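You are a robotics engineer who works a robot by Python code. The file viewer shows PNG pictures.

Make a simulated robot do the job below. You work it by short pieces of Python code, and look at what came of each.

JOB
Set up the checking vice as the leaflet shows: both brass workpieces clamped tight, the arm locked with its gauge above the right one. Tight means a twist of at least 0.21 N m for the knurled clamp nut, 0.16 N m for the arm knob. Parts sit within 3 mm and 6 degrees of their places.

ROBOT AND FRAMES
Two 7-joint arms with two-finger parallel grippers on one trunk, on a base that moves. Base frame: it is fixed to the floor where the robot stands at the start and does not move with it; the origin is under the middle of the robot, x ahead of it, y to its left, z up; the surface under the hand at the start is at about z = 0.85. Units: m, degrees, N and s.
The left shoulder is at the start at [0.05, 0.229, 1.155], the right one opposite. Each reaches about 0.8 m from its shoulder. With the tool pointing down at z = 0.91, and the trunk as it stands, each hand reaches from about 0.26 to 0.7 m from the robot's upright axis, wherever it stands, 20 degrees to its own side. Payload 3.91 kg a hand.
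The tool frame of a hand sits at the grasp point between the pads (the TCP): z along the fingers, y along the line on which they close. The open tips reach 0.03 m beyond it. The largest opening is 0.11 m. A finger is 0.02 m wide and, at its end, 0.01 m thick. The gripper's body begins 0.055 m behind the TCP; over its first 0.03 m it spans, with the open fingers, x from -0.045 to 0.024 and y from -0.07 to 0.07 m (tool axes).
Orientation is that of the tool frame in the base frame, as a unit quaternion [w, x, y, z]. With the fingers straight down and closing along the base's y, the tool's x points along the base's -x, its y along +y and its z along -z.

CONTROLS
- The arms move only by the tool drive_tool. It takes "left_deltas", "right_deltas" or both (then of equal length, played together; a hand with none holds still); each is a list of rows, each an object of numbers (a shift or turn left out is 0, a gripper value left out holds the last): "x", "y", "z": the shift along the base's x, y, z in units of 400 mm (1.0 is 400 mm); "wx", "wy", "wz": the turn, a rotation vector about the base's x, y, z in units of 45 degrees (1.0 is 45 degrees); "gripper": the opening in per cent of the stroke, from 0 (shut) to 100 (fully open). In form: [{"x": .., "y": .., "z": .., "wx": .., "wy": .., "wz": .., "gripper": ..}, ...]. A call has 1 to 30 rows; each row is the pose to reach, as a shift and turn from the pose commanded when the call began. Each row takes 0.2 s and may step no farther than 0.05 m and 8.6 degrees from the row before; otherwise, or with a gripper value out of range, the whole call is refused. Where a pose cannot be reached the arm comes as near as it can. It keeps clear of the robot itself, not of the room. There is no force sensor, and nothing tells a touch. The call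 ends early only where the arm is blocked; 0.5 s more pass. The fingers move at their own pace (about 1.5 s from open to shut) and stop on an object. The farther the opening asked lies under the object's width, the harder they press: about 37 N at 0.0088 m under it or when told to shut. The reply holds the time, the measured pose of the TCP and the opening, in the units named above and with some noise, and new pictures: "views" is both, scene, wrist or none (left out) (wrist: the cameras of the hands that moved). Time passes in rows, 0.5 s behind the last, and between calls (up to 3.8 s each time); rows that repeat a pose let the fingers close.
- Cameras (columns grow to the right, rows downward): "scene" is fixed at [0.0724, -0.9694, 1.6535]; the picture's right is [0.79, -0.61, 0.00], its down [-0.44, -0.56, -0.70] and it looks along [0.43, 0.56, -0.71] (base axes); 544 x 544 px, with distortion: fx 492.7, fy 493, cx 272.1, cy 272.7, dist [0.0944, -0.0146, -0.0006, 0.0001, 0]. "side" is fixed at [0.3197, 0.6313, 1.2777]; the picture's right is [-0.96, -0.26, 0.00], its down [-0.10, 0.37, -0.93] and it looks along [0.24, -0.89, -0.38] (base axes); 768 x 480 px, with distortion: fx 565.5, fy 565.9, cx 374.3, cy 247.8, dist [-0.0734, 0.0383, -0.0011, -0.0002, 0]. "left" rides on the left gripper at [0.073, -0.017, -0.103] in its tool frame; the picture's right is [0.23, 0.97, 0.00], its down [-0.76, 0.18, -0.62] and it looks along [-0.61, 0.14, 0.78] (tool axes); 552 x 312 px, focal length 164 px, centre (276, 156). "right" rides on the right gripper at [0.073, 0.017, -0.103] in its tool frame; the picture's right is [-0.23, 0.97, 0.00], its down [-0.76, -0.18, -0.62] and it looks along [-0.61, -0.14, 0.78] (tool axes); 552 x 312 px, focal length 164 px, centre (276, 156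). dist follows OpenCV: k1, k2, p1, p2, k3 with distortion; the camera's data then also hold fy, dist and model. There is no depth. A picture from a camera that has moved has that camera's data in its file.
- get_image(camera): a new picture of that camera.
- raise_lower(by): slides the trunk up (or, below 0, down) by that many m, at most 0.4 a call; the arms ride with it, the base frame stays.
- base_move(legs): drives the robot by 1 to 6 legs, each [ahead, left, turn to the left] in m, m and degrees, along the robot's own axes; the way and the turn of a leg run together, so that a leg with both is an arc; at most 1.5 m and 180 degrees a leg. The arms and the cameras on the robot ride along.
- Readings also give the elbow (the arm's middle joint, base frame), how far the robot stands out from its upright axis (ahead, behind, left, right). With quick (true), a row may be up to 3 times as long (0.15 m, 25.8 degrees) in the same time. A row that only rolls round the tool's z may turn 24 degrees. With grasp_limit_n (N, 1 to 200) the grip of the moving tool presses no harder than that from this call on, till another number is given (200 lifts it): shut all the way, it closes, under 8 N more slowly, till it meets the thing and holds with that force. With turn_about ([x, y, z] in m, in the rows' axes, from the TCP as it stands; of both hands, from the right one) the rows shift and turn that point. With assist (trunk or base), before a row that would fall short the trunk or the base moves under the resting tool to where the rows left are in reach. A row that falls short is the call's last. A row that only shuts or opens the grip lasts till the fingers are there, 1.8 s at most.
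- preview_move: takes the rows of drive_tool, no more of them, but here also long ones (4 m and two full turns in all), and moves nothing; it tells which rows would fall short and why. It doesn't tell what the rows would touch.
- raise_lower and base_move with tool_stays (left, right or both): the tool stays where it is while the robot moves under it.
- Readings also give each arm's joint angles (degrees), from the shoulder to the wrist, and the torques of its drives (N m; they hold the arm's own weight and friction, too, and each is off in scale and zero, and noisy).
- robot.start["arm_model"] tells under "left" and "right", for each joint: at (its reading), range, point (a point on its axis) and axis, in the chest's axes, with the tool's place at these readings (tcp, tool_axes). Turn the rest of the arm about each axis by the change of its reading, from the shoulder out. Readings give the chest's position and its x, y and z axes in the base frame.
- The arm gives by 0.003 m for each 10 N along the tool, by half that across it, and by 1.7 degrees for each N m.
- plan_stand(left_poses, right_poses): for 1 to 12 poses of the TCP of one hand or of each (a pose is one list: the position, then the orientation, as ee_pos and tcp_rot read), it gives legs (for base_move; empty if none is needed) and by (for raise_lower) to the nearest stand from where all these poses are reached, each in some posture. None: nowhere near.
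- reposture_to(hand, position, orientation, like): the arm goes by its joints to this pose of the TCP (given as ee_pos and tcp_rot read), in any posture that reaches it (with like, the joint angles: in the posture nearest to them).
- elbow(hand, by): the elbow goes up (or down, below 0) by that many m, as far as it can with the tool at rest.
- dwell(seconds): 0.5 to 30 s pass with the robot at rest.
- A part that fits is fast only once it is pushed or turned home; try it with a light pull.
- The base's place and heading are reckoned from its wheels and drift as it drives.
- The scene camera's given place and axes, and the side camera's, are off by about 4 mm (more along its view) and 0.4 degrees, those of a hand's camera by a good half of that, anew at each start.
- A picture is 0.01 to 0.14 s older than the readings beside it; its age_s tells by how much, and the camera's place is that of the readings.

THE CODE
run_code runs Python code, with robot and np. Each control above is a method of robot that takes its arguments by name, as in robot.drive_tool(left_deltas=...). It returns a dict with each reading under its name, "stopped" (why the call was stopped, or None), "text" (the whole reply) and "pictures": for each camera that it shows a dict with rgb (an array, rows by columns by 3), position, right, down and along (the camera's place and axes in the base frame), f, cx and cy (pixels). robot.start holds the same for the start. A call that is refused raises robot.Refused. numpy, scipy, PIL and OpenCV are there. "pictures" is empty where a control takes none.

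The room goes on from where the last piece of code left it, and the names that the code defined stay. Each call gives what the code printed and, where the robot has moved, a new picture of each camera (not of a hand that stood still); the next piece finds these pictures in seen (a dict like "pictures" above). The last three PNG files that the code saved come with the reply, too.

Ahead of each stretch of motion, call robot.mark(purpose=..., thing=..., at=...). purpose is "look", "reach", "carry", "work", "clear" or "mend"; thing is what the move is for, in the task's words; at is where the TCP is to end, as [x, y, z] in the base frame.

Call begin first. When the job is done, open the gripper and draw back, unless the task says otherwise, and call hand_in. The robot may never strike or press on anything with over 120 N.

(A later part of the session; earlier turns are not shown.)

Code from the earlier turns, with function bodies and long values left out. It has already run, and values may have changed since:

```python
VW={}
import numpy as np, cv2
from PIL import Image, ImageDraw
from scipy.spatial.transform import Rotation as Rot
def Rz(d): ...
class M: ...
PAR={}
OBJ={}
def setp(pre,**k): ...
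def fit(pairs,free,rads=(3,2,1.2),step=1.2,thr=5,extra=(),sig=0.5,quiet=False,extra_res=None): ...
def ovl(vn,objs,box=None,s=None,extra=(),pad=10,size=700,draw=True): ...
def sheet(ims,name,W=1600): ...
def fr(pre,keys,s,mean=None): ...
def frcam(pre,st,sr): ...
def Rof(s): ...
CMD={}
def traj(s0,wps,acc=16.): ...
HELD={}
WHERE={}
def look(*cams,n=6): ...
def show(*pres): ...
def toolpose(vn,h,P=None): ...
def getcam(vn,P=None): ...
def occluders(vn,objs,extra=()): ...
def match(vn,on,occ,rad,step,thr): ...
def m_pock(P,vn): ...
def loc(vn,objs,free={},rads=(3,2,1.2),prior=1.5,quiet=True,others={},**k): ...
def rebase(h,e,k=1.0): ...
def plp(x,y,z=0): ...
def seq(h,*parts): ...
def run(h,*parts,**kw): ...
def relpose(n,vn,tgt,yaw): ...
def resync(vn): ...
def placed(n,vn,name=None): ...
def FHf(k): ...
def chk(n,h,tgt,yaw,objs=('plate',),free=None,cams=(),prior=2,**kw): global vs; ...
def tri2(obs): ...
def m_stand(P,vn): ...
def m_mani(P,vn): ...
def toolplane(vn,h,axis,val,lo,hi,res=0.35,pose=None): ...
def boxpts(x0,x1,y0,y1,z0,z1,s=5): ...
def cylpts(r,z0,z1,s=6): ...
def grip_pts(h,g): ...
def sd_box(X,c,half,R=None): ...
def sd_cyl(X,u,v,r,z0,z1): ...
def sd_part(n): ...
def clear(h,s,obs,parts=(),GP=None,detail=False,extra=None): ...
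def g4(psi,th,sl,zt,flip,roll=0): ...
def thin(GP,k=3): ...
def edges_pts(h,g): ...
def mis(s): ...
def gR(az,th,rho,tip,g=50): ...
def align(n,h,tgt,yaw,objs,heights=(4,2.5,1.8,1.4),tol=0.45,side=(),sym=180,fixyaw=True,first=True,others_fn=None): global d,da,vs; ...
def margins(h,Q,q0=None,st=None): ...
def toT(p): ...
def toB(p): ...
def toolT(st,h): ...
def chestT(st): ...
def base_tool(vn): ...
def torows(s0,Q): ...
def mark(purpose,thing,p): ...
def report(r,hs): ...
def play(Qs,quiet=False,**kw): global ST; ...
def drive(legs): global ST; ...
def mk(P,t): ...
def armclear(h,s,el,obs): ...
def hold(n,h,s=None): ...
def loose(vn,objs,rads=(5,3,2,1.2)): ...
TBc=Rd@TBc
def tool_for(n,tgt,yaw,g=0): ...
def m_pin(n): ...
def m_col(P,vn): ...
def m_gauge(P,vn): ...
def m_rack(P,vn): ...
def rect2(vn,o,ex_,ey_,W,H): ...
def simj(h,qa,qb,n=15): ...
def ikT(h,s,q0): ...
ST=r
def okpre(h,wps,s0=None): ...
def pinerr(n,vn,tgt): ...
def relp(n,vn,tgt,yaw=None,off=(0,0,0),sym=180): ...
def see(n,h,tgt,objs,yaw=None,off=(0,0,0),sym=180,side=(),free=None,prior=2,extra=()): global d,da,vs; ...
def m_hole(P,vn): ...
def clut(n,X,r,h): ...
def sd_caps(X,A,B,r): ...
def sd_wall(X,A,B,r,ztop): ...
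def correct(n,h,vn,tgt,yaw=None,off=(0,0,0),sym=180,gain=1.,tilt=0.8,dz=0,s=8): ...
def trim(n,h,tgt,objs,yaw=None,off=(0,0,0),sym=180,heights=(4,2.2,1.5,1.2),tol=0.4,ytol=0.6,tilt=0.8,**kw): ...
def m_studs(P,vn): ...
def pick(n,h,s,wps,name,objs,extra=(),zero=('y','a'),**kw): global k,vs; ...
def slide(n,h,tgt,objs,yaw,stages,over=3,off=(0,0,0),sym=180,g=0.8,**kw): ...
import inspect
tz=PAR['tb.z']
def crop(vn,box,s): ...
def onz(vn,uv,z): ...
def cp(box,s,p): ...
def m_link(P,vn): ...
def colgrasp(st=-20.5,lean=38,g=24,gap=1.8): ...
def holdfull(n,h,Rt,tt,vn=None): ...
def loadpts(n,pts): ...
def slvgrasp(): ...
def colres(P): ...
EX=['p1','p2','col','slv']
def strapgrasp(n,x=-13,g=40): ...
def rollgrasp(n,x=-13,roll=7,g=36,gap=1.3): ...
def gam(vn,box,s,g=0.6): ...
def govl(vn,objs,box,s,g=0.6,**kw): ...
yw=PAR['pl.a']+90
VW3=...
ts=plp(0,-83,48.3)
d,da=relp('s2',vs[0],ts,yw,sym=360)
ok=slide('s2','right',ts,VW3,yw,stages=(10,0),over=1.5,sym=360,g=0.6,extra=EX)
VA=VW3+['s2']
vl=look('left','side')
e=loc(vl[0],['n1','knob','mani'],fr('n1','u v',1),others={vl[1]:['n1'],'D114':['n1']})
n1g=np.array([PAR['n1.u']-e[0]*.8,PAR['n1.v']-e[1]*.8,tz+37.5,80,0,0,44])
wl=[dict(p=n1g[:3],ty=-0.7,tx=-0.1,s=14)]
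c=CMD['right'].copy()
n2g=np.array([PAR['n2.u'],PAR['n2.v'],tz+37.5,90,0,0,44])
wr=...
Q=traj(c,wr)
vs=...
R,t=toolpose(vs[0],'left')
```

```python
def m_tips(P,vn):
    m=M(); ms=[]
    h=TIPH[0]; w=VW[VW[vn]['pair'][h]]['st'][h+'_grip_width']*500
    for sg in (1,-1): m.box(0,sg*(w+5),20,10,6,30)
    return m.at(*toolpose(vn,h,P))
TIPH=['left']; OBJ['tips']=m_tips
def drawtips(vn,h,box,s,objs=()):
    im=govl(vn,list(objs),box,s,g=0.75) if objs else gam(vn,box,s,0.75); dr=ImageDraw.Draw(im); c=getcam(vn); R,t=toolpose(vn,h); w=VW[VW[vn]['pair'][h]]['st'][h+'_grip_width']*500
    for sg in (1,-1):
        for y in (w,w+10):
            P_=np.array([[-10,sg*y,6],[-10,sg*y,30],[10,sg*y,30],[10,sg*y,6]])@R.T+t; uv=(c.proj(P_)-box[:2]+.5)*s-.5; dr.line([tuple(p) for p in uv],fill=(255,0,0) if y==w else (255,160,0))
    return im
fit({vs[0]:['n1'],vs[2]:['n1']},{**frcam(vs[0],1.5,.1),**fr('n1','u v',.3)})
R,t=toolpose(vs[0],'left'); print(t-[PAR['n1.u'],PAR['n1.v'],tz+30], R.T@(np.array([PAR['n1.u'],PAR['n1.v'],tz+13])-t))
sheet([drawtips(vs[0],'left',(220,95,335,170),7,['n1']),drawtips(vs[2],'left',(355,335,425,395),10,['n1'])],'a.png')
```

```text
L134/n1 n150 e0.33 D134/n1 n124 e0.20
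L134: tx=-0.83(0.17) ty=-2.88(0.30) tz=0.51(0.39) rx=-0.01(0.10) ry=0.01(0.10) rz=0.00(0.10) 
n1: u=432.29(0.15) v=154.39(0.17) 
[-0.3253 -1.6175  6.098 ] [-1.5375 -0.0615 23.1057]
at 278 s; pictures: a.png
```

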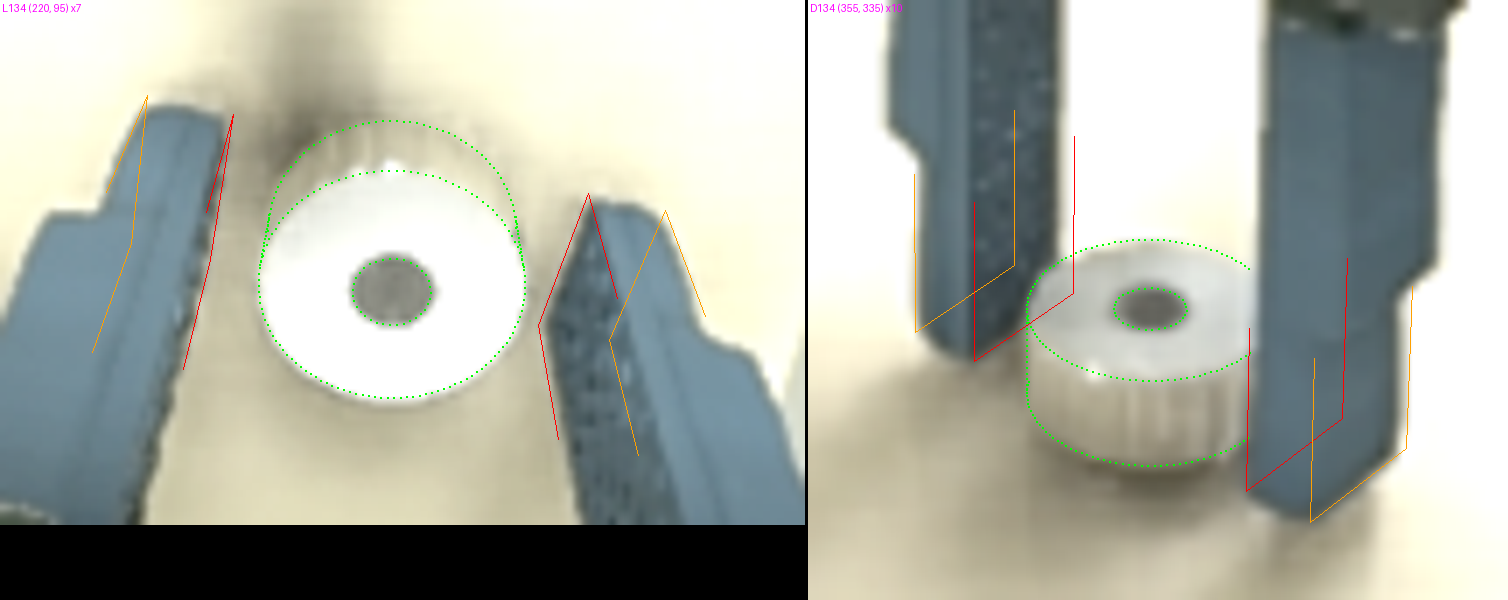

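```python
run('left',[dict(du=0.3,dv=1.6,dz=2.3,s=4)],dict(g=0,n=2))
vs=look('left','side'); vgn=vs[0]
fit({vs[0]:['n1'],vs[1]:['n1']},{**frcam(vs[0],1.5,.1),**fr('n1','u v',.5)})
R,t=toolpose(vs[0],'left'); PAR['n1.a']=80; k=holdfull('n1','left',R,t); show(k); resync(vs[0]); kn1=k
tg=plp(0,PAR['pl.sy'],PAR['pl.sh'])
st_=tool_for('n1',tg+[0,0,10],80); print(st_,CMD['left'])
wps=[dict(dz=45,du=12,s=28,r=25),dict(u=490,v=20,z=1015,r=50,s=42),dict(u=st_[0],v=st_[1],z=st_[2]+7,a=st_[3],ty=st_[4]-0.4,tx=st_[5],r=6),dict(z=st_[2],s=10)]
lp=loadpts('n1',cylpts(16,0,19))
Q=traj(CMD['left'],wps); cl=[clear('left',s,['clutter','studs','col'],['knob'],extra=lp,detail=1)[0] for s in Q]; print(cl[::2])
if min(c_[1] for c_ in cl)>6 and okpre('left',wps):
    mark('carry','knurled clamp nut',st_[:3]-[0,0,10])
    run('left',wps)
    see('n1','left',tg,VA,side=('side','scene'),extra=EX)
    sheet([govl(vgn,['n1'],(245,100,310,165),8,g=1),govl(vs[0],['n1'],(245,100,310,165),8,g=1),govl(vs[1],['n1','studs'],(390,200,435,250),10,g=.8),ovl(vs[0],VA,box=(150,0,420,190),extra=['p1','p2','n1'],s=3),govl(vs[2],['n1','studs'],(195,205,240,255),9,g=.8)],'a.png')
```

```text
left cmd [431.2 154.4 889.8  80.   -0.7  -0.1   0. ] err [ 0.6  2.2 -0.9 -0.   0.3  0. ] grip 30.5 q [49.0, 87.9, -84.7, 129.1, 64.2, -64.1, 126.9] tq [4.89, 5.62, 4.0, 0.84, 0.36, 0.14, -0.01] elbow [ 238.  335. 1218.]
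t 279.3 chest [ 165. -203. 1237.] stopped None {"left joints allow a turn about the tool's z of": [300.0, -40.0]}
L135 cam-based tool - cmd [ 1.4   2.15 -1.71 -0.16  0.47  0.06]
L135/n1 n131 e0.32 D135/n1 n105 e0.26
L135: tx=0.24(0.21) ty=-1.40(0.33) tz=0.14(0.41) rx=-0.01(0.10) ry=0.00(0.10) rz=0.00(0.10) 
n1: u=432.92(0.20) v=154.27(0.20) 
hn1_135: x=1.00 y=-0.20 z=38.22 ty=0.22 tx=-0.04 a=0.16
[ 531.5445 -114.6092 1002.5313   79.8367   -0.2215   -0.0371    0.    ] [432.8519 155.1546 888.1802  80.      -0.7     -0.1      0.    ]
[(('fing', 'knob'), 74.1), (('load', 'knob'), 71.8), (('load', 'clutter'), 102.7), (('load', 'studs'), 74.4), (('load', 'studs'), 18.5), (('load', 'studs'), 13.7)]
preview: every row is in reach | my margin 8 err 0.0 end q [ 82.  33. -90. 117.  82. -90. 164.]
left cmd [ 531.5 -114.6 1002.5   79.8   -0.6   -0.     0. ] err [-2.2  1.7  0.6  0.2  0.3 -0.1] grip 30.5 q [73.4, 32.7, -80.8, 118.0, 77.4, -96.7, 163.1] tq [12.28, 0.58, 5.47, 0.5, 0.28, 0.13, 0.02] elbow [ 476.  180. 1166.]
t 281.9 chest [ 164. -202. 1238.] stopped None {"left joints allow a turn about the tool's z of": [330.0, -10.0]}
L136 cam-based tool - cmd [-1.7   2.32  0.55  0.11  0.34  0.05]
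L136 tool - cmd [-1.43  0.6   0.61  0.2   0.32  0.06]
   n1 minus target [-1.46  0.66 10.61] yaw 0 up axis [ 0.05 -0.09]
at 282 s; pictures: scene, left, side, a.png
```

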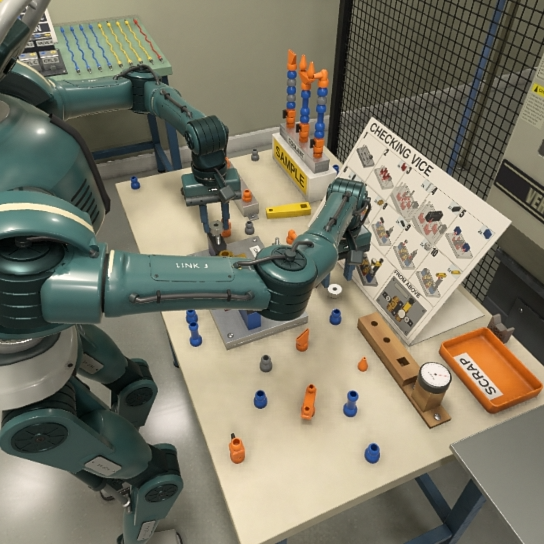

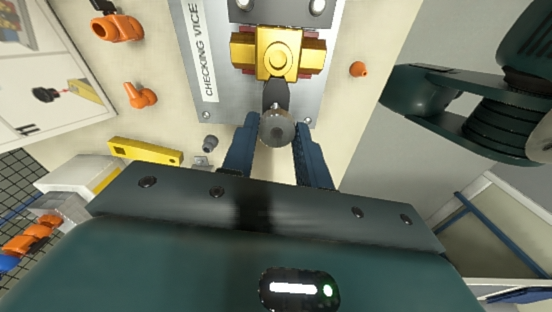

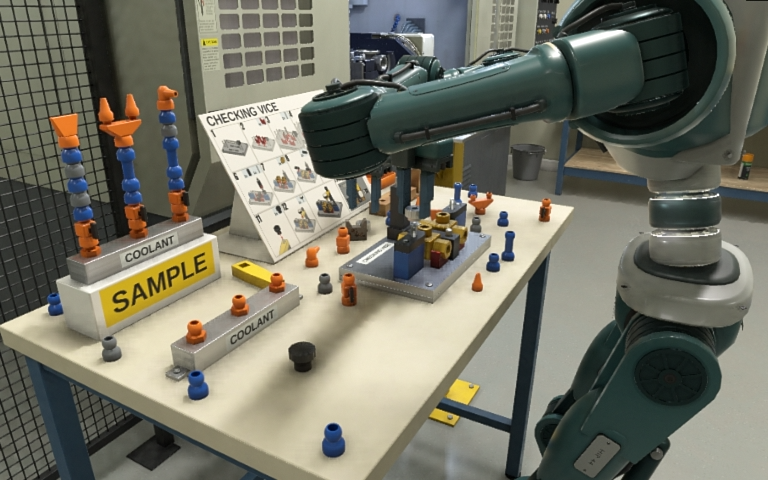

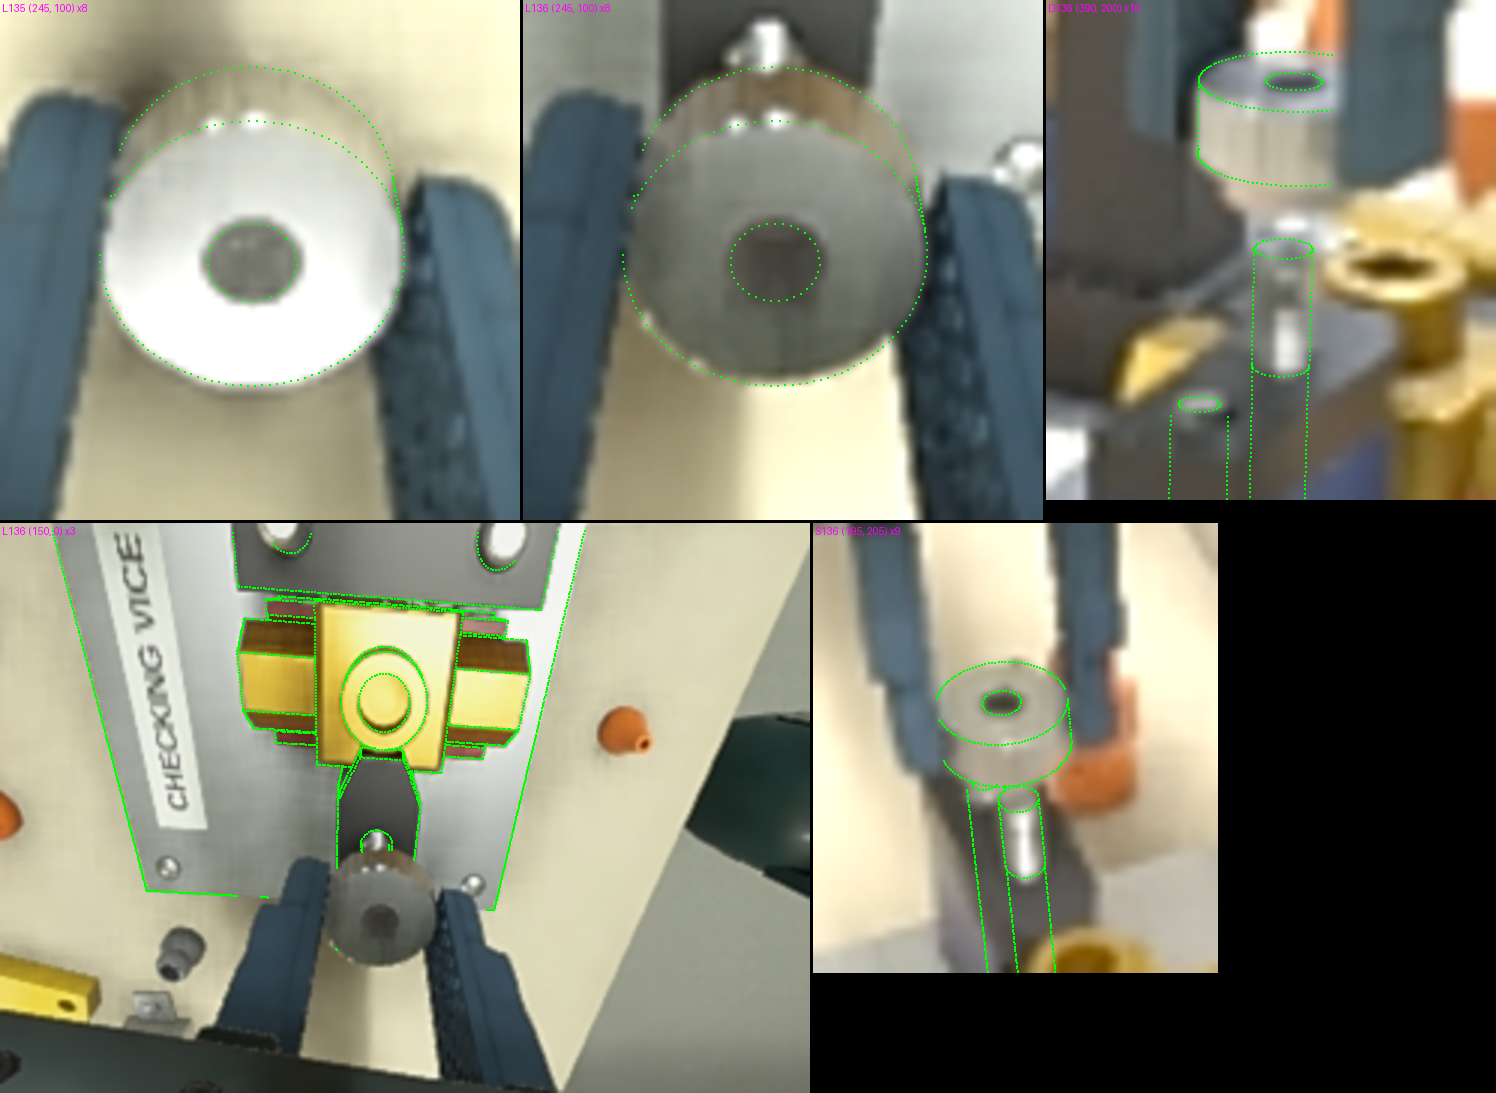

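```python
def seq_q(h): return np.array(ST[h+'_joint angles']),np.array(ST[h+'_joint torques'])
run('left',[correct('n1','left',vs[0],tg,gain=0.75,tilt=0,dz=3.2-d[2])],quiet=True)
see('n1','left',tg,VA,side=('side',),extra=EX)
if np.abs(d[:2]).max()>0.5: print(trim('n1','left',tg,VA,None,(0,0,0),180,heights=(2,1.4),tol=0.4,tilt=0,extra=EX,side=('side',)))
print(ST['left_joint torques'])
if np.abs(d[:2]).max()<0.6:
    run('left',[dict(dz=-d[2]-4,s=3)])
    see('n1','left',tg,VA,side=('side','scene'),prior=3,extra=EX)
sheet([govl(vs[0],['n1'],(245,100,310,165),8,g=1),govl(vs[1],['n1','studs'],(390,205,435,255),10,g=.8),gam(vs[1],(390,205,435,255),10,.8)],'a.png')
```

```text
L137 cam-based tool - cmd [-0.9   1.6   0.89  0.14  0.29  0.04]
L137 tool - cmd [-1.09  0.26  1.43  0.23  0.35  0.1 ]
   n1 minus target [-0.06 -0.19  4.03] yaw 0 up axis [ 0.09 -0.07]
[12.31, 0.04, 5.22, 0.18, 0.25, 0.14, -0.04]
left cmd [ 532.6 -115.1  987.1   79.8   -0.6   -0.     0. ] err [-1.6  0.5 -1.1  0.2  0.3 -0.1] grip 30.5 q [71.8, 32.6, -82.0, 117.1, 75.4, -95.4, 162.3] tq [12.11, 0.94, 5.5, 0.34, 0.28, 0.14, 0.01] elbow [ 472.  179. 1157.]
t 283.5 chest [ 164. -202. 1238.] stopped None {"left joints allow a turn about the tool's z of": [330.0, -10.0]}
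L138 cam-based tool - cmd [-0.89  0.48  0.14 -0.01  0.42  0.1 ]
L138 tool - cmd [-0.97  0.21  1.23  0.14  0.37  0.12]
   n1 minus target [ 0.05 -0.25 -4.21] yaw 0 up axis [ 0.11 -0.05]
at 284 s; pictures: scene, left, side, a.png
```

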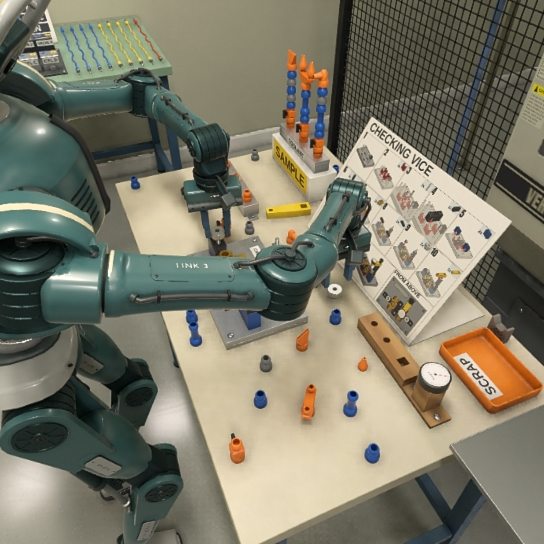

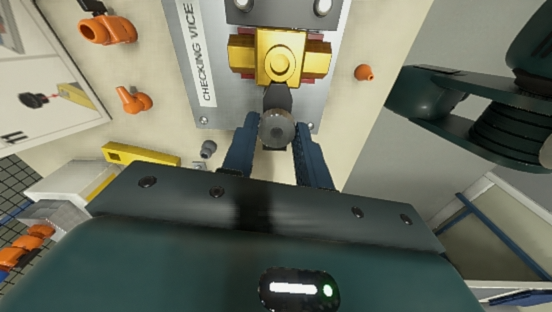

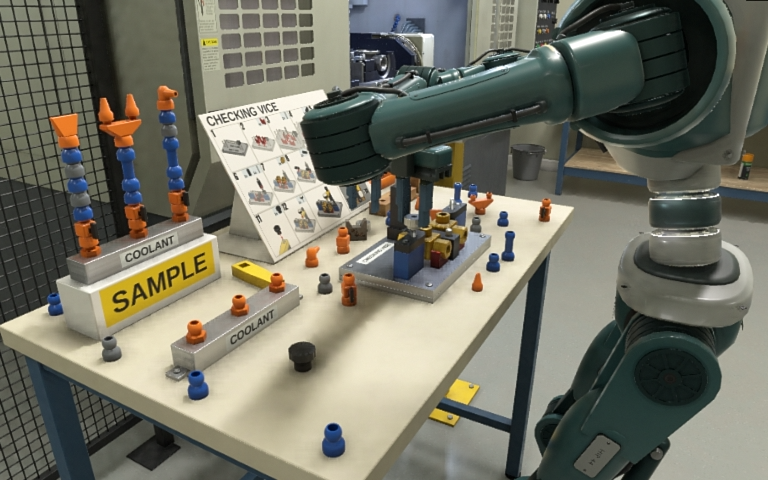

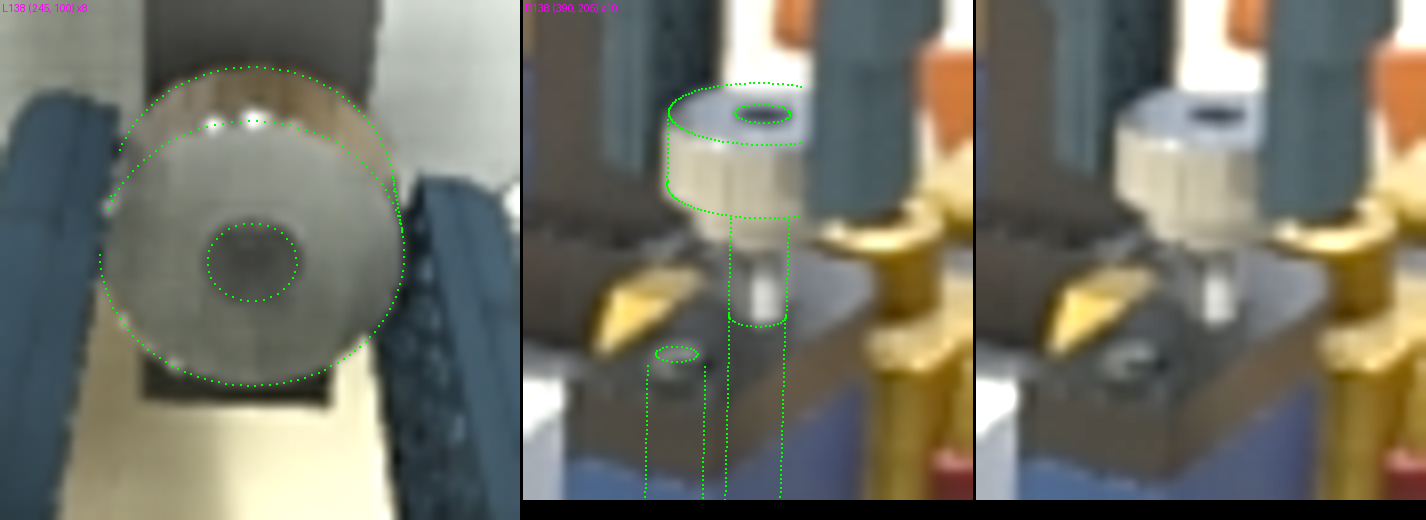

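```python
for i in range(4):
    z0=d[2]
    run('left',[dict(dz=-4,s=4)],quiet=True)
    see('n1','left',tg,VA,side=('side',),prior=3,extra=EX); print(ST['left_joint torques'])
    if d[2]>z0-2.6 or d[2]<-17: break
sheet([govl(vs[0],['n1'],(245,100,310,165),8,g=1),govl(vs[1],['n1','studs'],(390,205,435,255),10,g=.8),gam(vs[1],(390,205,435,255),10,.8)],'a.png')
```

```text
L139 cam-based tool - cmd [-2.36  1.72  1.4   0.07  0.46  0.01]
L139 tool - cmd [-1.3   0.26  1.7   0.13  0.36 -0.  ]
   n1 minus target [-0.2  -0.22 -7.74] yaw 0 up axis [-0.01 -0.04]
[12.02, 0.56, 5.31, 0.49, 0.23, 0.12, 0.01]
L140 cam-based tool - cmd [-0.73  1.6   1.16 -0.02  0.36 -0.01]
L140 tool - cmd [-0.99  0.26  2.21  0.13  0.33  0.02]
   n1 minus target [  0.1   -0.19 -11.23] yaw 0 up axis [ 0.01 -0.07]
[12.09, 0.46, 5.74, 0.71, 0.15, 0.32, -0.04]
L141 cam-based tool - cmd [-0.77  1.66  5.09 -0.01  0.38 -0.06]
L141 tool - cmd [-1.04  0.47  5.34  0.15  0.33  0.  ]
   n1 minus target [  0.06   0.02 -12.09] yaw 0 up axis [-0.01 -0.07]
[9.53, 0.06, 3.55, -0.44, 0.08, 0.36, -0.04]
at 286 s; pictures: scene, left, side, a.png
```

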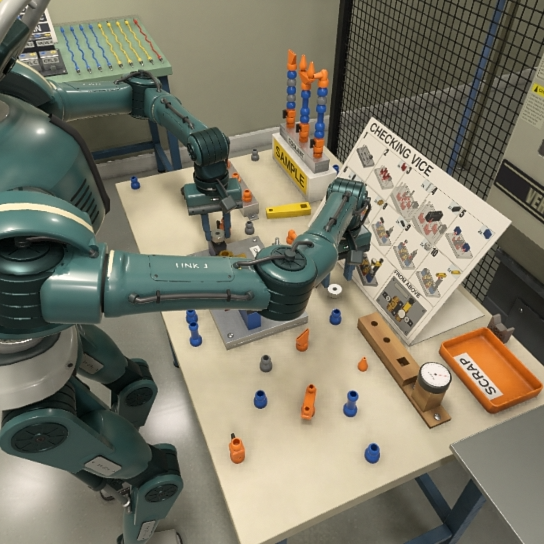

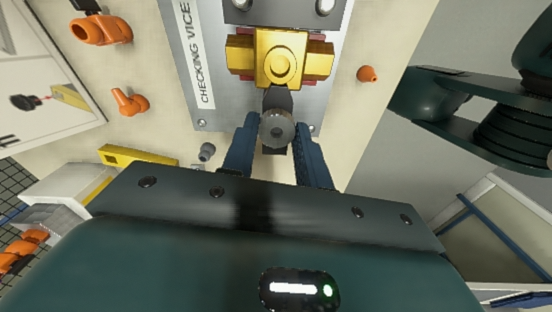

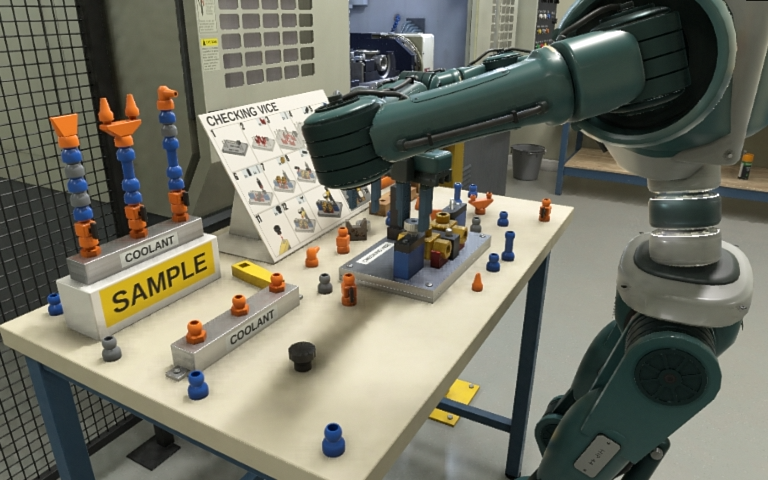

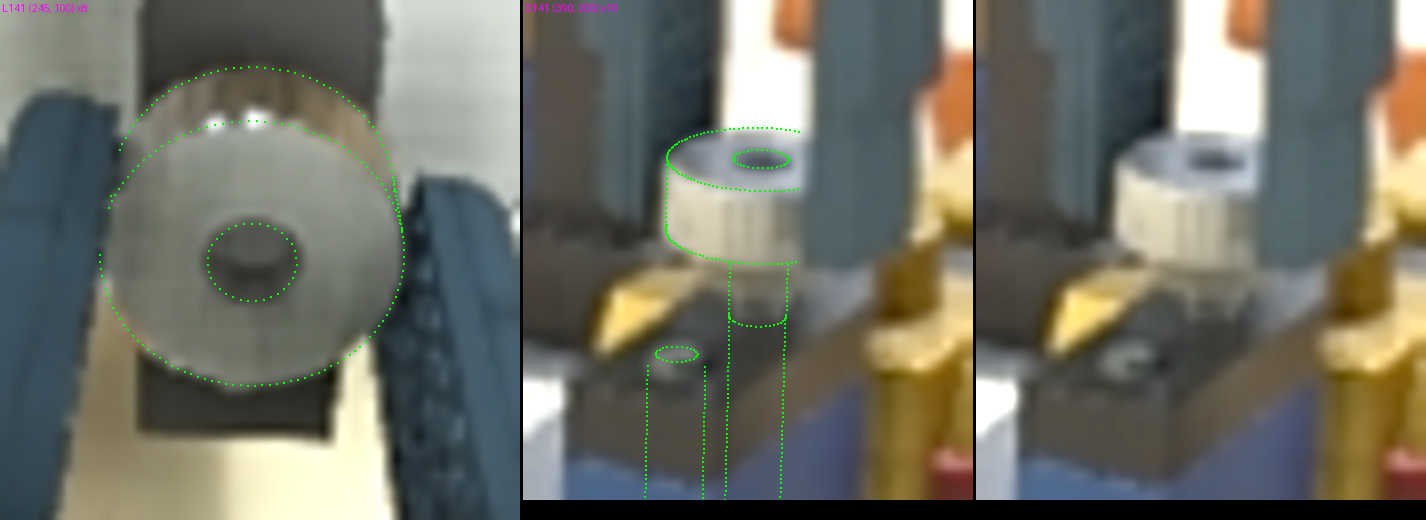

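```python
def spinrows(s0,dpsi,off=(0,0),dz=0,rate=23,g=None,ramp=(0.35,0.7)):
    A=abs(dpsi); st=[]
    r=[x*rate for x in ramp]
    if A>2*sum(r): n=int(np.ceil((A-2*sum(r))/rate)); st=np.array(r+[rate]*n+r[::-1])
    else: n=max(1,int(np.ceil(A/(0.55*rate)))); st=np.ones(n)
    f=np.cumsum(st)/st.sum(); o=np.r_[off,0]; ctr=s0[:3]+Rz(s0[3])@np.diag([-1.,1,-1])@o; Q=[]
    for x in f:
        s=s0.copy(); s[3]+=dpsi*x; s[:3]=ctr-Rz(s[3])@np.diag([-1.,1,-1])@o; s[2]+=dz*x
        if g is not None: s[6]=g
        Q.append(s)
    return np.array(Q)
def spin(h,dpsi,off=(0,0),dz=0,rate=23,**kw):
    Q=spinrows(CMD[h],dpsi,off,dz,rate)
    t=robot.preview_move(**{h+'_deltas':torows(CMD[h],Q[:30])})['text']
    assert t.startswith('every row'),t
    return play({h:Q},**kw)
mark('work','knurled clamp nut',plp(0,83,61.3+38.2))
offn=(0.8,-0.1)
try: spin('left',-120,offn,0,15)
except robot.Refused as e_:
    print('refused',e_); spin('left',-120,offn,0,8)
see('n1','left',tg,VA,side=('side',),prior=3,extra=EX)
sheet([govl(vs[0],['n1'],(245,100,310,165),8,g=1),govl(vs[1],['n1','studs'],(390,205,435,255),10,g=.8),gam(vs[1],(390,205,435,255),10,.8)],'a.png')
```

```text
left cmd [ 533.3 -116.3  975.1  -40.2   -0.6   -0.     0. ] err [-1.8  0.8  5.   0.2  0.3 -0.2] grip 30.4 q [78.8, 33.0, -90.7, 116.6, 78.5, -87.9, 43.4] tq [10.46, 0.09, 3.35, -0.24, 0.35, 0.35, -0.08] elbow [ 475.  183. 1184.]
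t 288.2 chest [ 166. -201. 1236.] stopped None {"left joints allow a turn about the tool's z of": [210.0, -130.0]}
L142 cam-based tool - cmd [-1.04  1.2   4.64  0.05  0.32  0.  ]
L142 tool - cmd [-1.55  0.84  4.93  0.34  0.21  0.12]
   n1 minus target [ -0.55   0.34 -12.5 ] yaw 0 up axis [-0.22  0.03]
at 288 s; pictures: scene, left, side, a.png
```

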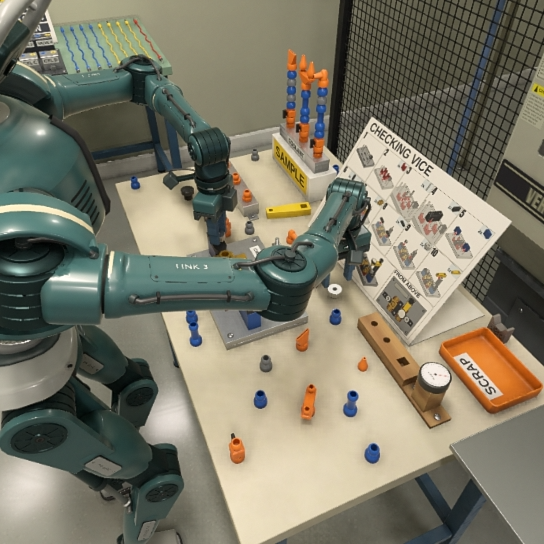

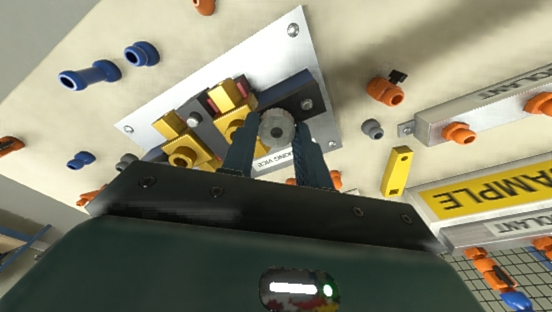

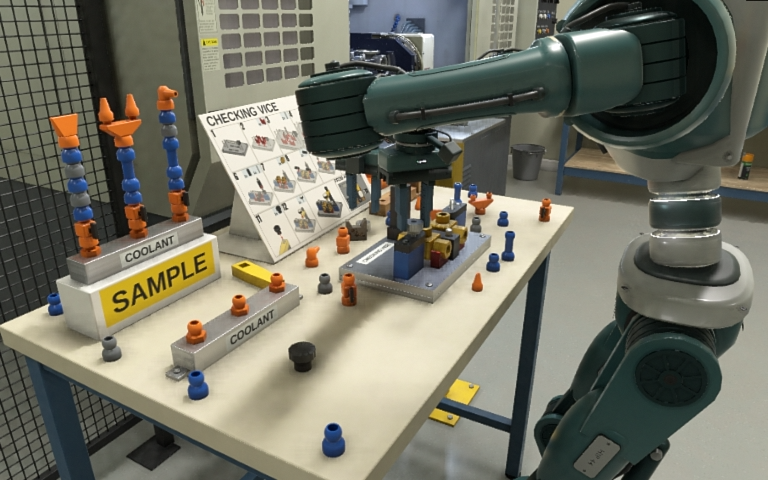

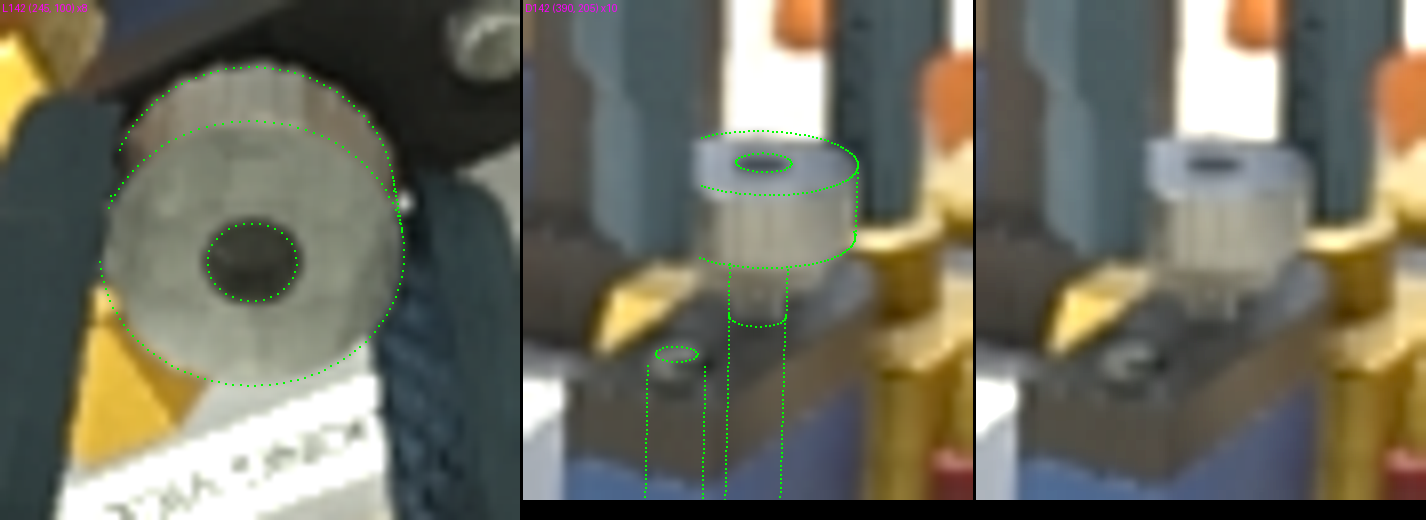

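```python
spin('left',-206,offn,0,23)
see('n1','left',tg,VA,side=('side',),prior=3,extra=EX)
sheet([govl(vs[0],['n1'],(245,100,310,165),8,g=1),govl(vs[1],['n1','studs'],(390,205,435,255),10,g=.8),gam(vs[1],(390,205,435,255),10,.8)],'a.png')
```

```text
Traceback (most recent call last):
  File "code149", line 2, in <module>
    spin('left',-206,offn,0,23)
    ~~~~^^^^^^^^^^^^^^^^^^^^^^^
  File "code148", line 16, in spin
    assert t.startswith('every row'),t
           ~~~~~~~~~~~~^^^^^^^^^^^^^
AssertionError: left hand would fall short: row 9, 10, 11 (row 9: joint 6, 7 at its end (1 is at the shoulder); short by 0.001 m and 38.0 degrees; another posture of the arm reaches the last pose; with assist the robot looks for a place from which the rows are in reach)
at 288 s; pictures: scene, side
```

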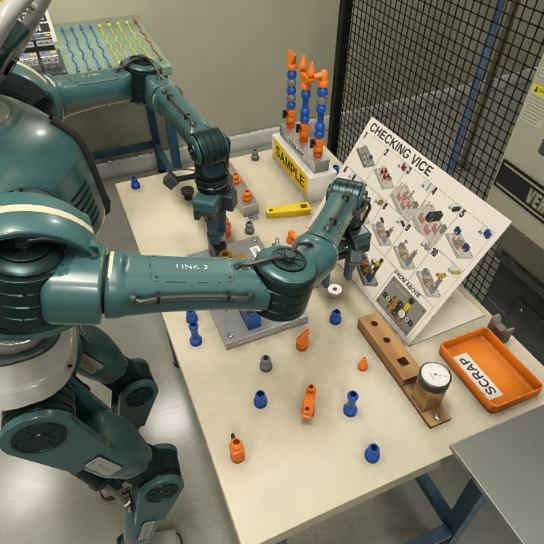

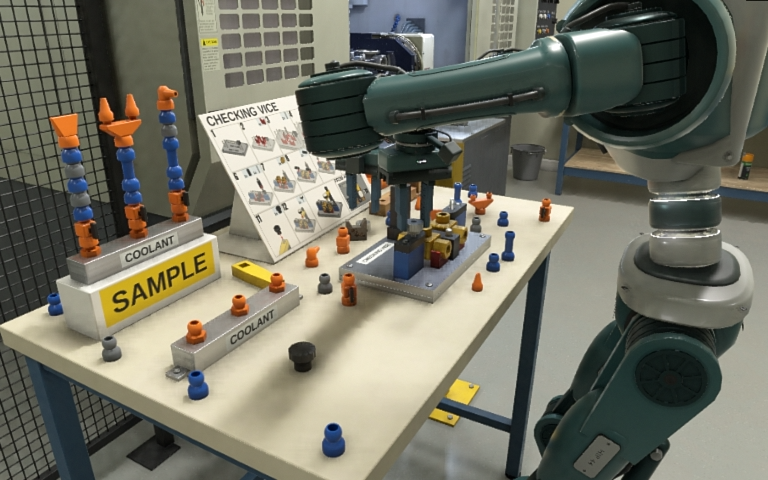

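```python
def torows(s0,Q):
    R0=Rof(s0); out=[]; prev=np.zeros(3)
    for s in Q:
        d=TBc.T@(s[:3]-s0[:3])/400; w=np.degrees(Rot.from_matrix(Rof(s)@R0.T).as_rotvec()); a=np.linalg.norm(w)
        if a>1e-6: w=min((w/a*(a+360*j) for j in (-2,-1,0,1)),key=lambda x:np.linalg.norm(x-prev))
        prev=w; w=TBc.T@w/45
        out.append(dict(x=float(d[0]),y=float(d[1]),z=float(d[2]),wx=float(w[0]),wy=float(w[1]),wz=float(w[2]),gripper=float(np.clip(s[6]/1.1,0,100))))
    return out
print(TBc)
spin('left',-206,offn,0,23)
see('n1','left',tg,VA,side=('side',),prior=3,extra=EX)
sheet([govl(vs[0],['n1'],(245,100,310,165),8,g=1),govl(vs[1],['n1','studs'],(390,205,435,255),10,g=.8),gam(vs[1],(390,205,435,255),10,.8)],'a.png')
```

```text
[[ 0.9734 -0.2293  0.    ]
 [ 0.2293  0.9734  0.    ]
 [ 0.      0.      1.    ]]
left cmd [ 532.2 -115.2  975.1 -246.2   -0.6   -0.     0. ] err [-1.9  2.   4.   0.3  0.5 -0.1] grip 30.1 q [87.9, 32.2, -101.5, 116.7, 82.6, -79.7, -161.0] tq [10.97, 0.25, 3.91, -0.38, 0.41, 0.35, -0.05] elbow [ 483.  180. 1225.]
t 290.8 chest [ 164. -201. 1240.] stopped None {"left joints allow a turn about the tool's z of": [10.0, -340.0]}
L143 cam-based tool - cmd [-0.69  2.08  3.47  0.17  0.61  0.1 ]
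L143 tool - cmd [-0.79  0.66  3.69  0.24  0.55  0.14]
   n1 minus target [  0.28   0.12 -13.74] yaw 0 up axis [0.07 0.19]
at 291 s; pictures: scene, left, side, a.png
```

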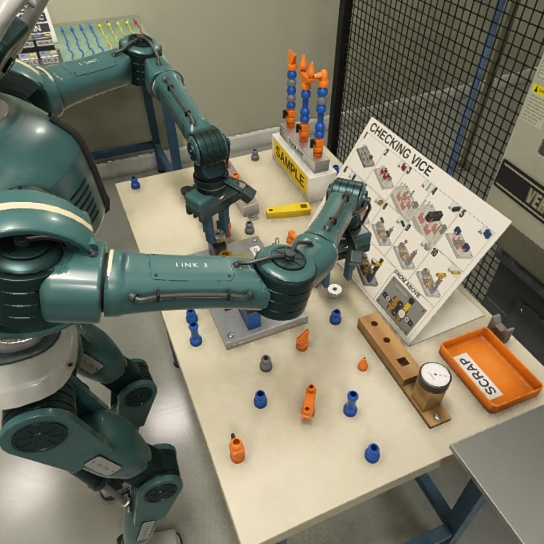

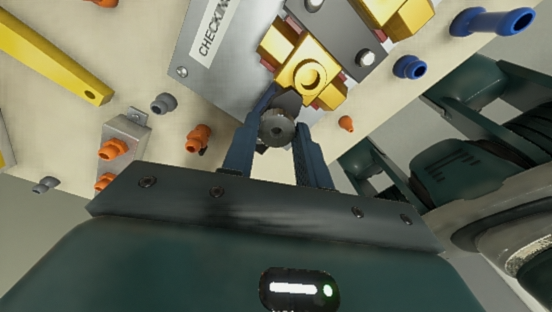

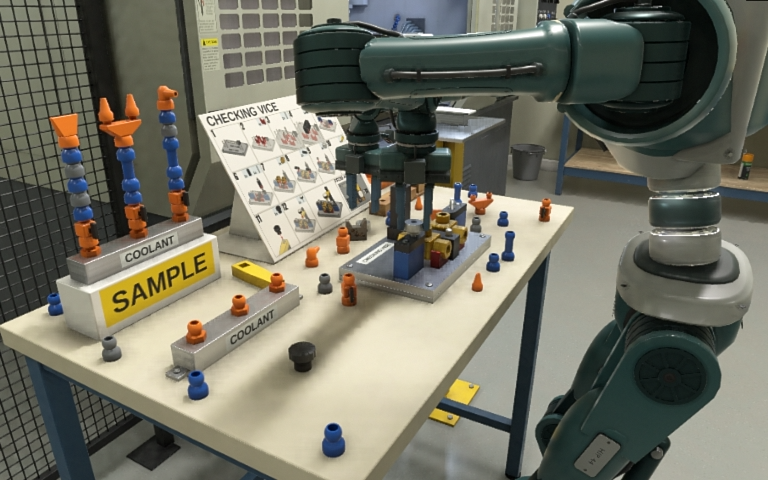

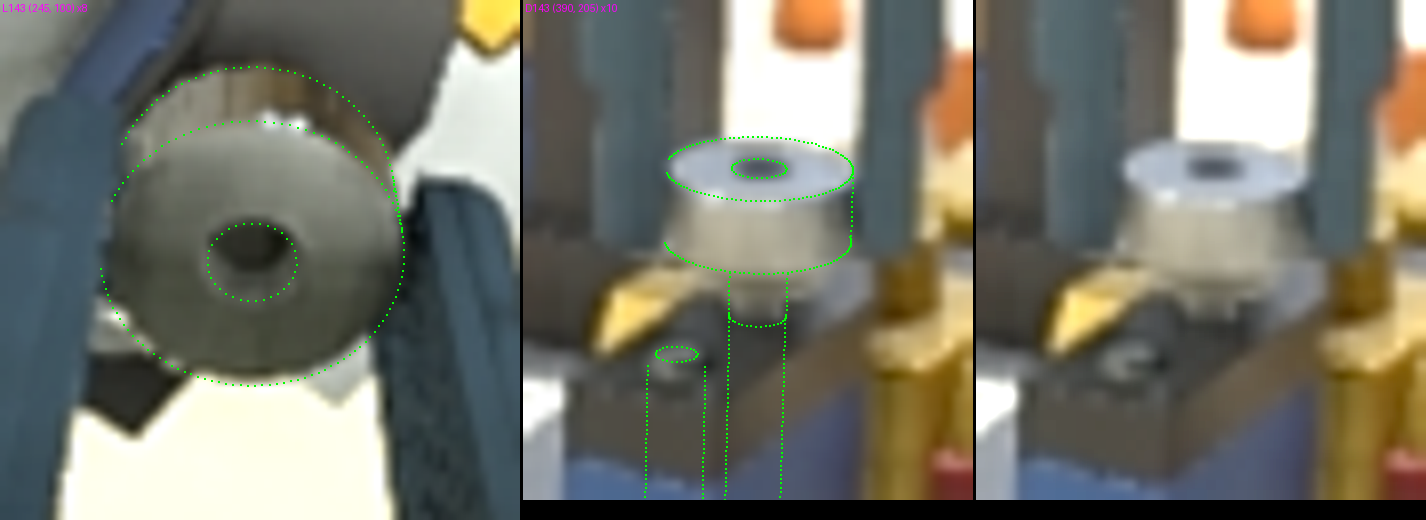

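```python
HELD.pop('n1'); sp=plp(0,PAR['pl.sy'],0)
setp('n1p',u=sp[0],v=sp[1],z=22.72+81.6-13.9,a=0); WHERE['n1']='n1p'
def nutz(n,h,objs,side=('side',),extra=EX):
    global vs
    vs=look(h,*side); w=WHERE[n]
    loc(vs[0],list(objs)+[n],{w+'.z':1.5},prior=3,extra=extra,others={v_:[n] for v_ in vs[1:]})
    R,t=toolpose(vs[0],h); o=R.T@(np.array([PAR[w+'.u'],PAR[w+'.v'],tz+PAR[w+'.z']])-t)
    print('   %s bottom over plate %.2f  in tool %s  tq7 %.2f grip %.1f'%(n,PAR[w+'.z']-22.72,o.round(2),ST[h+'_joint torques'][6],ST[h+'_grip_width']*1000)); return PAR[w+'.z']-22.72,o
def rewind(h,to,p,g=39,F=16):
    """open, wind back to yaw `to` with the TCP command at p, shut"""
    s=CMD[h].copy(); s[6]=g; s1_=s.copy(); s1_[:3]=p
    Q=np.r_[s[None],spinrows(s1_,to-s[3],rate=23.5)]; e=Q[-1].copy(); e[6]=0
    t=robot.preview_move(**{h+'_deltas':torows(CMD[h],Q)})['text']; assert t.startswith('every row'),t
    return play({h:np.r_[Q,e[None]]},quiet=True,grasp_limit_n=F)
pc=np.array([532.6,-116.0,977.2])
rewind('left',80,pc)
hz,o=nutz('n1','left',VA)
spin('left',-326,(0,0),-1.5,23.5)
hz,o=nutz('n1','left',VA)
sheet([govl(vs[0],['n1'],(245,100,310,165),8,g=1),govl(vs[1],['n1','s1'],(390,205,435,255),10,g=.8),gam(vs[1],(390,205,435,255),10,.8)],'a.png')
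```

```text
L144 cam-based tool - cmd [-0.67  1.44  1.3   0.06  0.47  0.07]
L144 tool - cmd [-1.13  0.43  1.5   0.14  0.44  0.11]
   n1 bottom over plate 67.90  in tool [ 0.02 -0.17 38.13]  tq7 0.01 grip 29.4
left cmd [ 532.6 -116.   975.7 -246.    -0.6   -0.     0. ] err [-1.3  1.5  1.3 -0.2  0.5 -0.1] grip 29.4 q [88.3, 32.1, -101.2, 116.7, 83.2, -80.1, -161.1] tq [12.39, 0.23, 5.58, -0.06, 0.49, 0.29, -0.05] elbow [ 486.  180. 1222.]
t 299.3 chest [ 166. -202. 1234.] stopped None {"left joints allow a turn about the tool's z of": [10.0, -340.0]}
L145 cam-based tool - cmd [-0.61  1.51  1.3  -0.23  0.49  0.15]
L145 tool - cmd [-0.8   0.4   1.58  0.29  0.39  0.14]
   n1 bottom over plate 66.06  in tool [-0.02  0.06 38.54]  tq7 -0.05 grip 29.4
at 299 s; pictures: scene, side, a.png
```

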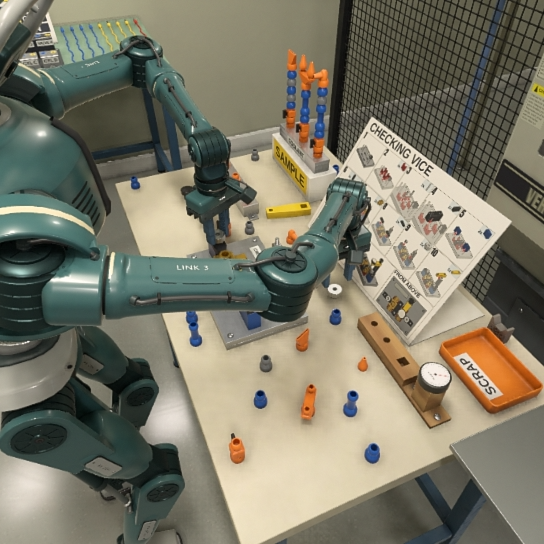

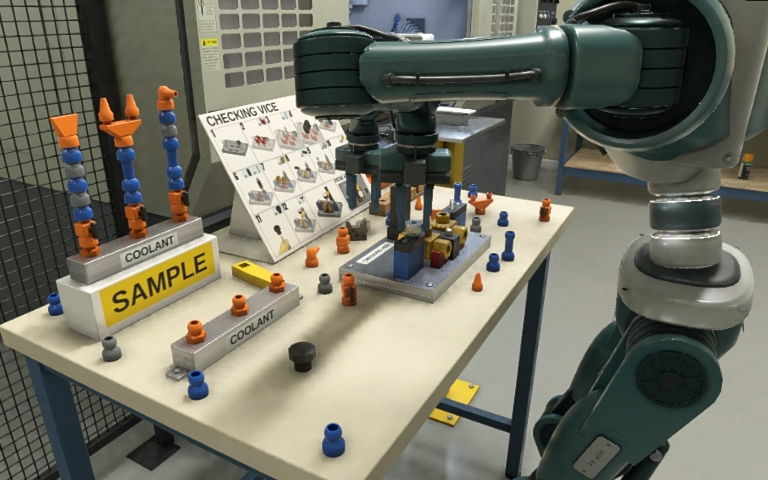

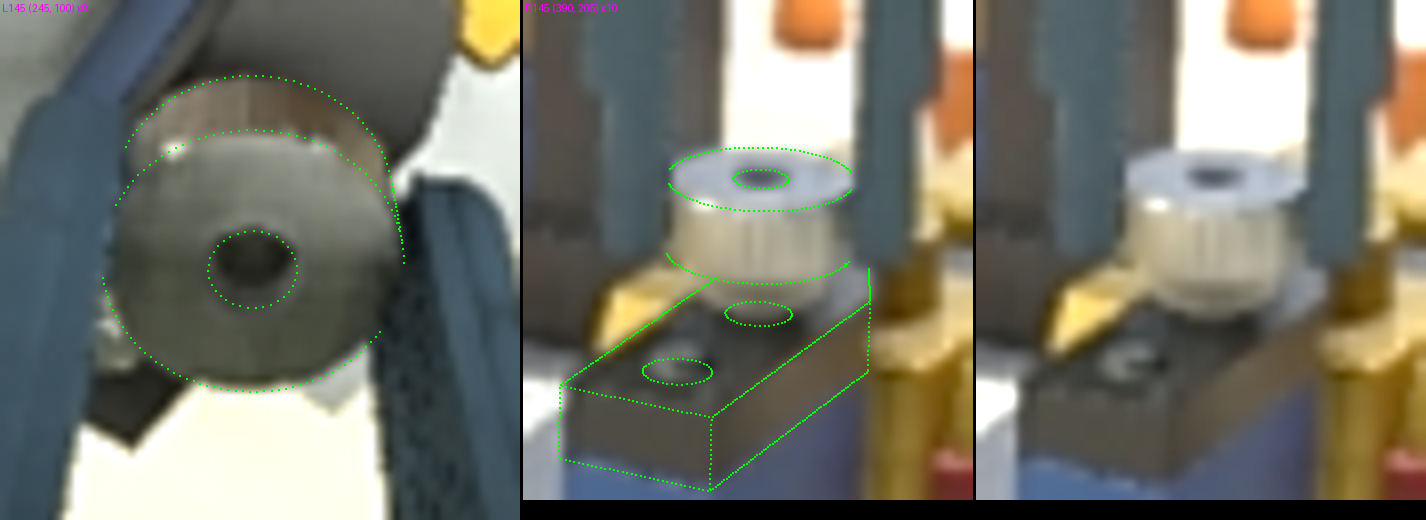

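```python
fit({'D145':['s1'],'D143':['s1'],'S134':['s1'],'L136':['s1']},{**fr('s1p','u v z',1),**fr('s1p','a ty',.5)},thr=3,extra=['n1','w1','studs'])
print('strap top',PAR['s1p.z']-22.72+PAR['STR.H'])
pc[2]=CMD['left'][2]-0.4
rewind('left',80,pc)
spin('left',-326,(0,0),-1.5,23.5); PAR['n1p.z']-=1.55
hz,o=nutz('n1','left',VA)
sheet([govl(vs[0],['n1'],(245,100,310,165),8,g=1),govl(vs[1],['n1','s1'],(390,205,435,255),10,g=.8),gam(vs[1],(390,205,435,255),10,.8)],'a.png')
```

```text
D145/s1 n242 e0.24 D143/s1 n244 e0.23 S134/s1 n210 e0.27 L136/s1 n131 e0.40
s1p: u=531.34(0.07) v=-116.06(0.16) z=71.93(0.18) a=-90.23(0.23) ty=-0.19(0.31) 
strap top 61.996578986039296
left cmd [ 532.6 -116.   973.8 -246.    -0.6   -0.     0. ] err [-1.5  0.9  1.9 -0.2  0.5 -0.1] grip 30.6 q [89.9, 31.8, -102.7, 116.9, 83.9, -78.9, -160.8] tq [11.53, -1.59, 5.54, 0.01, 0.58, 0.63, -0.08] elbow [ 485.  179. 1230.]
t 307.7 chest [ 166. -203. 1231.] stopped None {"left joints allow a turn about the tool's z of": [10.0, -340.0]}
L146 cam-based tool - cmd [-1.08  1.56  1.69 -0.23  0.53 -0.13]
L146 tool - cmd [-1.09  0.42  1.29 -0.25  0.46 -0.09]
   n1 bottom over plate 64.66  in tool [ 0.07 -0.05 37.76]  tq7 -0.08 grip 30.6
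at 308 s; pictures: scene, side, a.png
```

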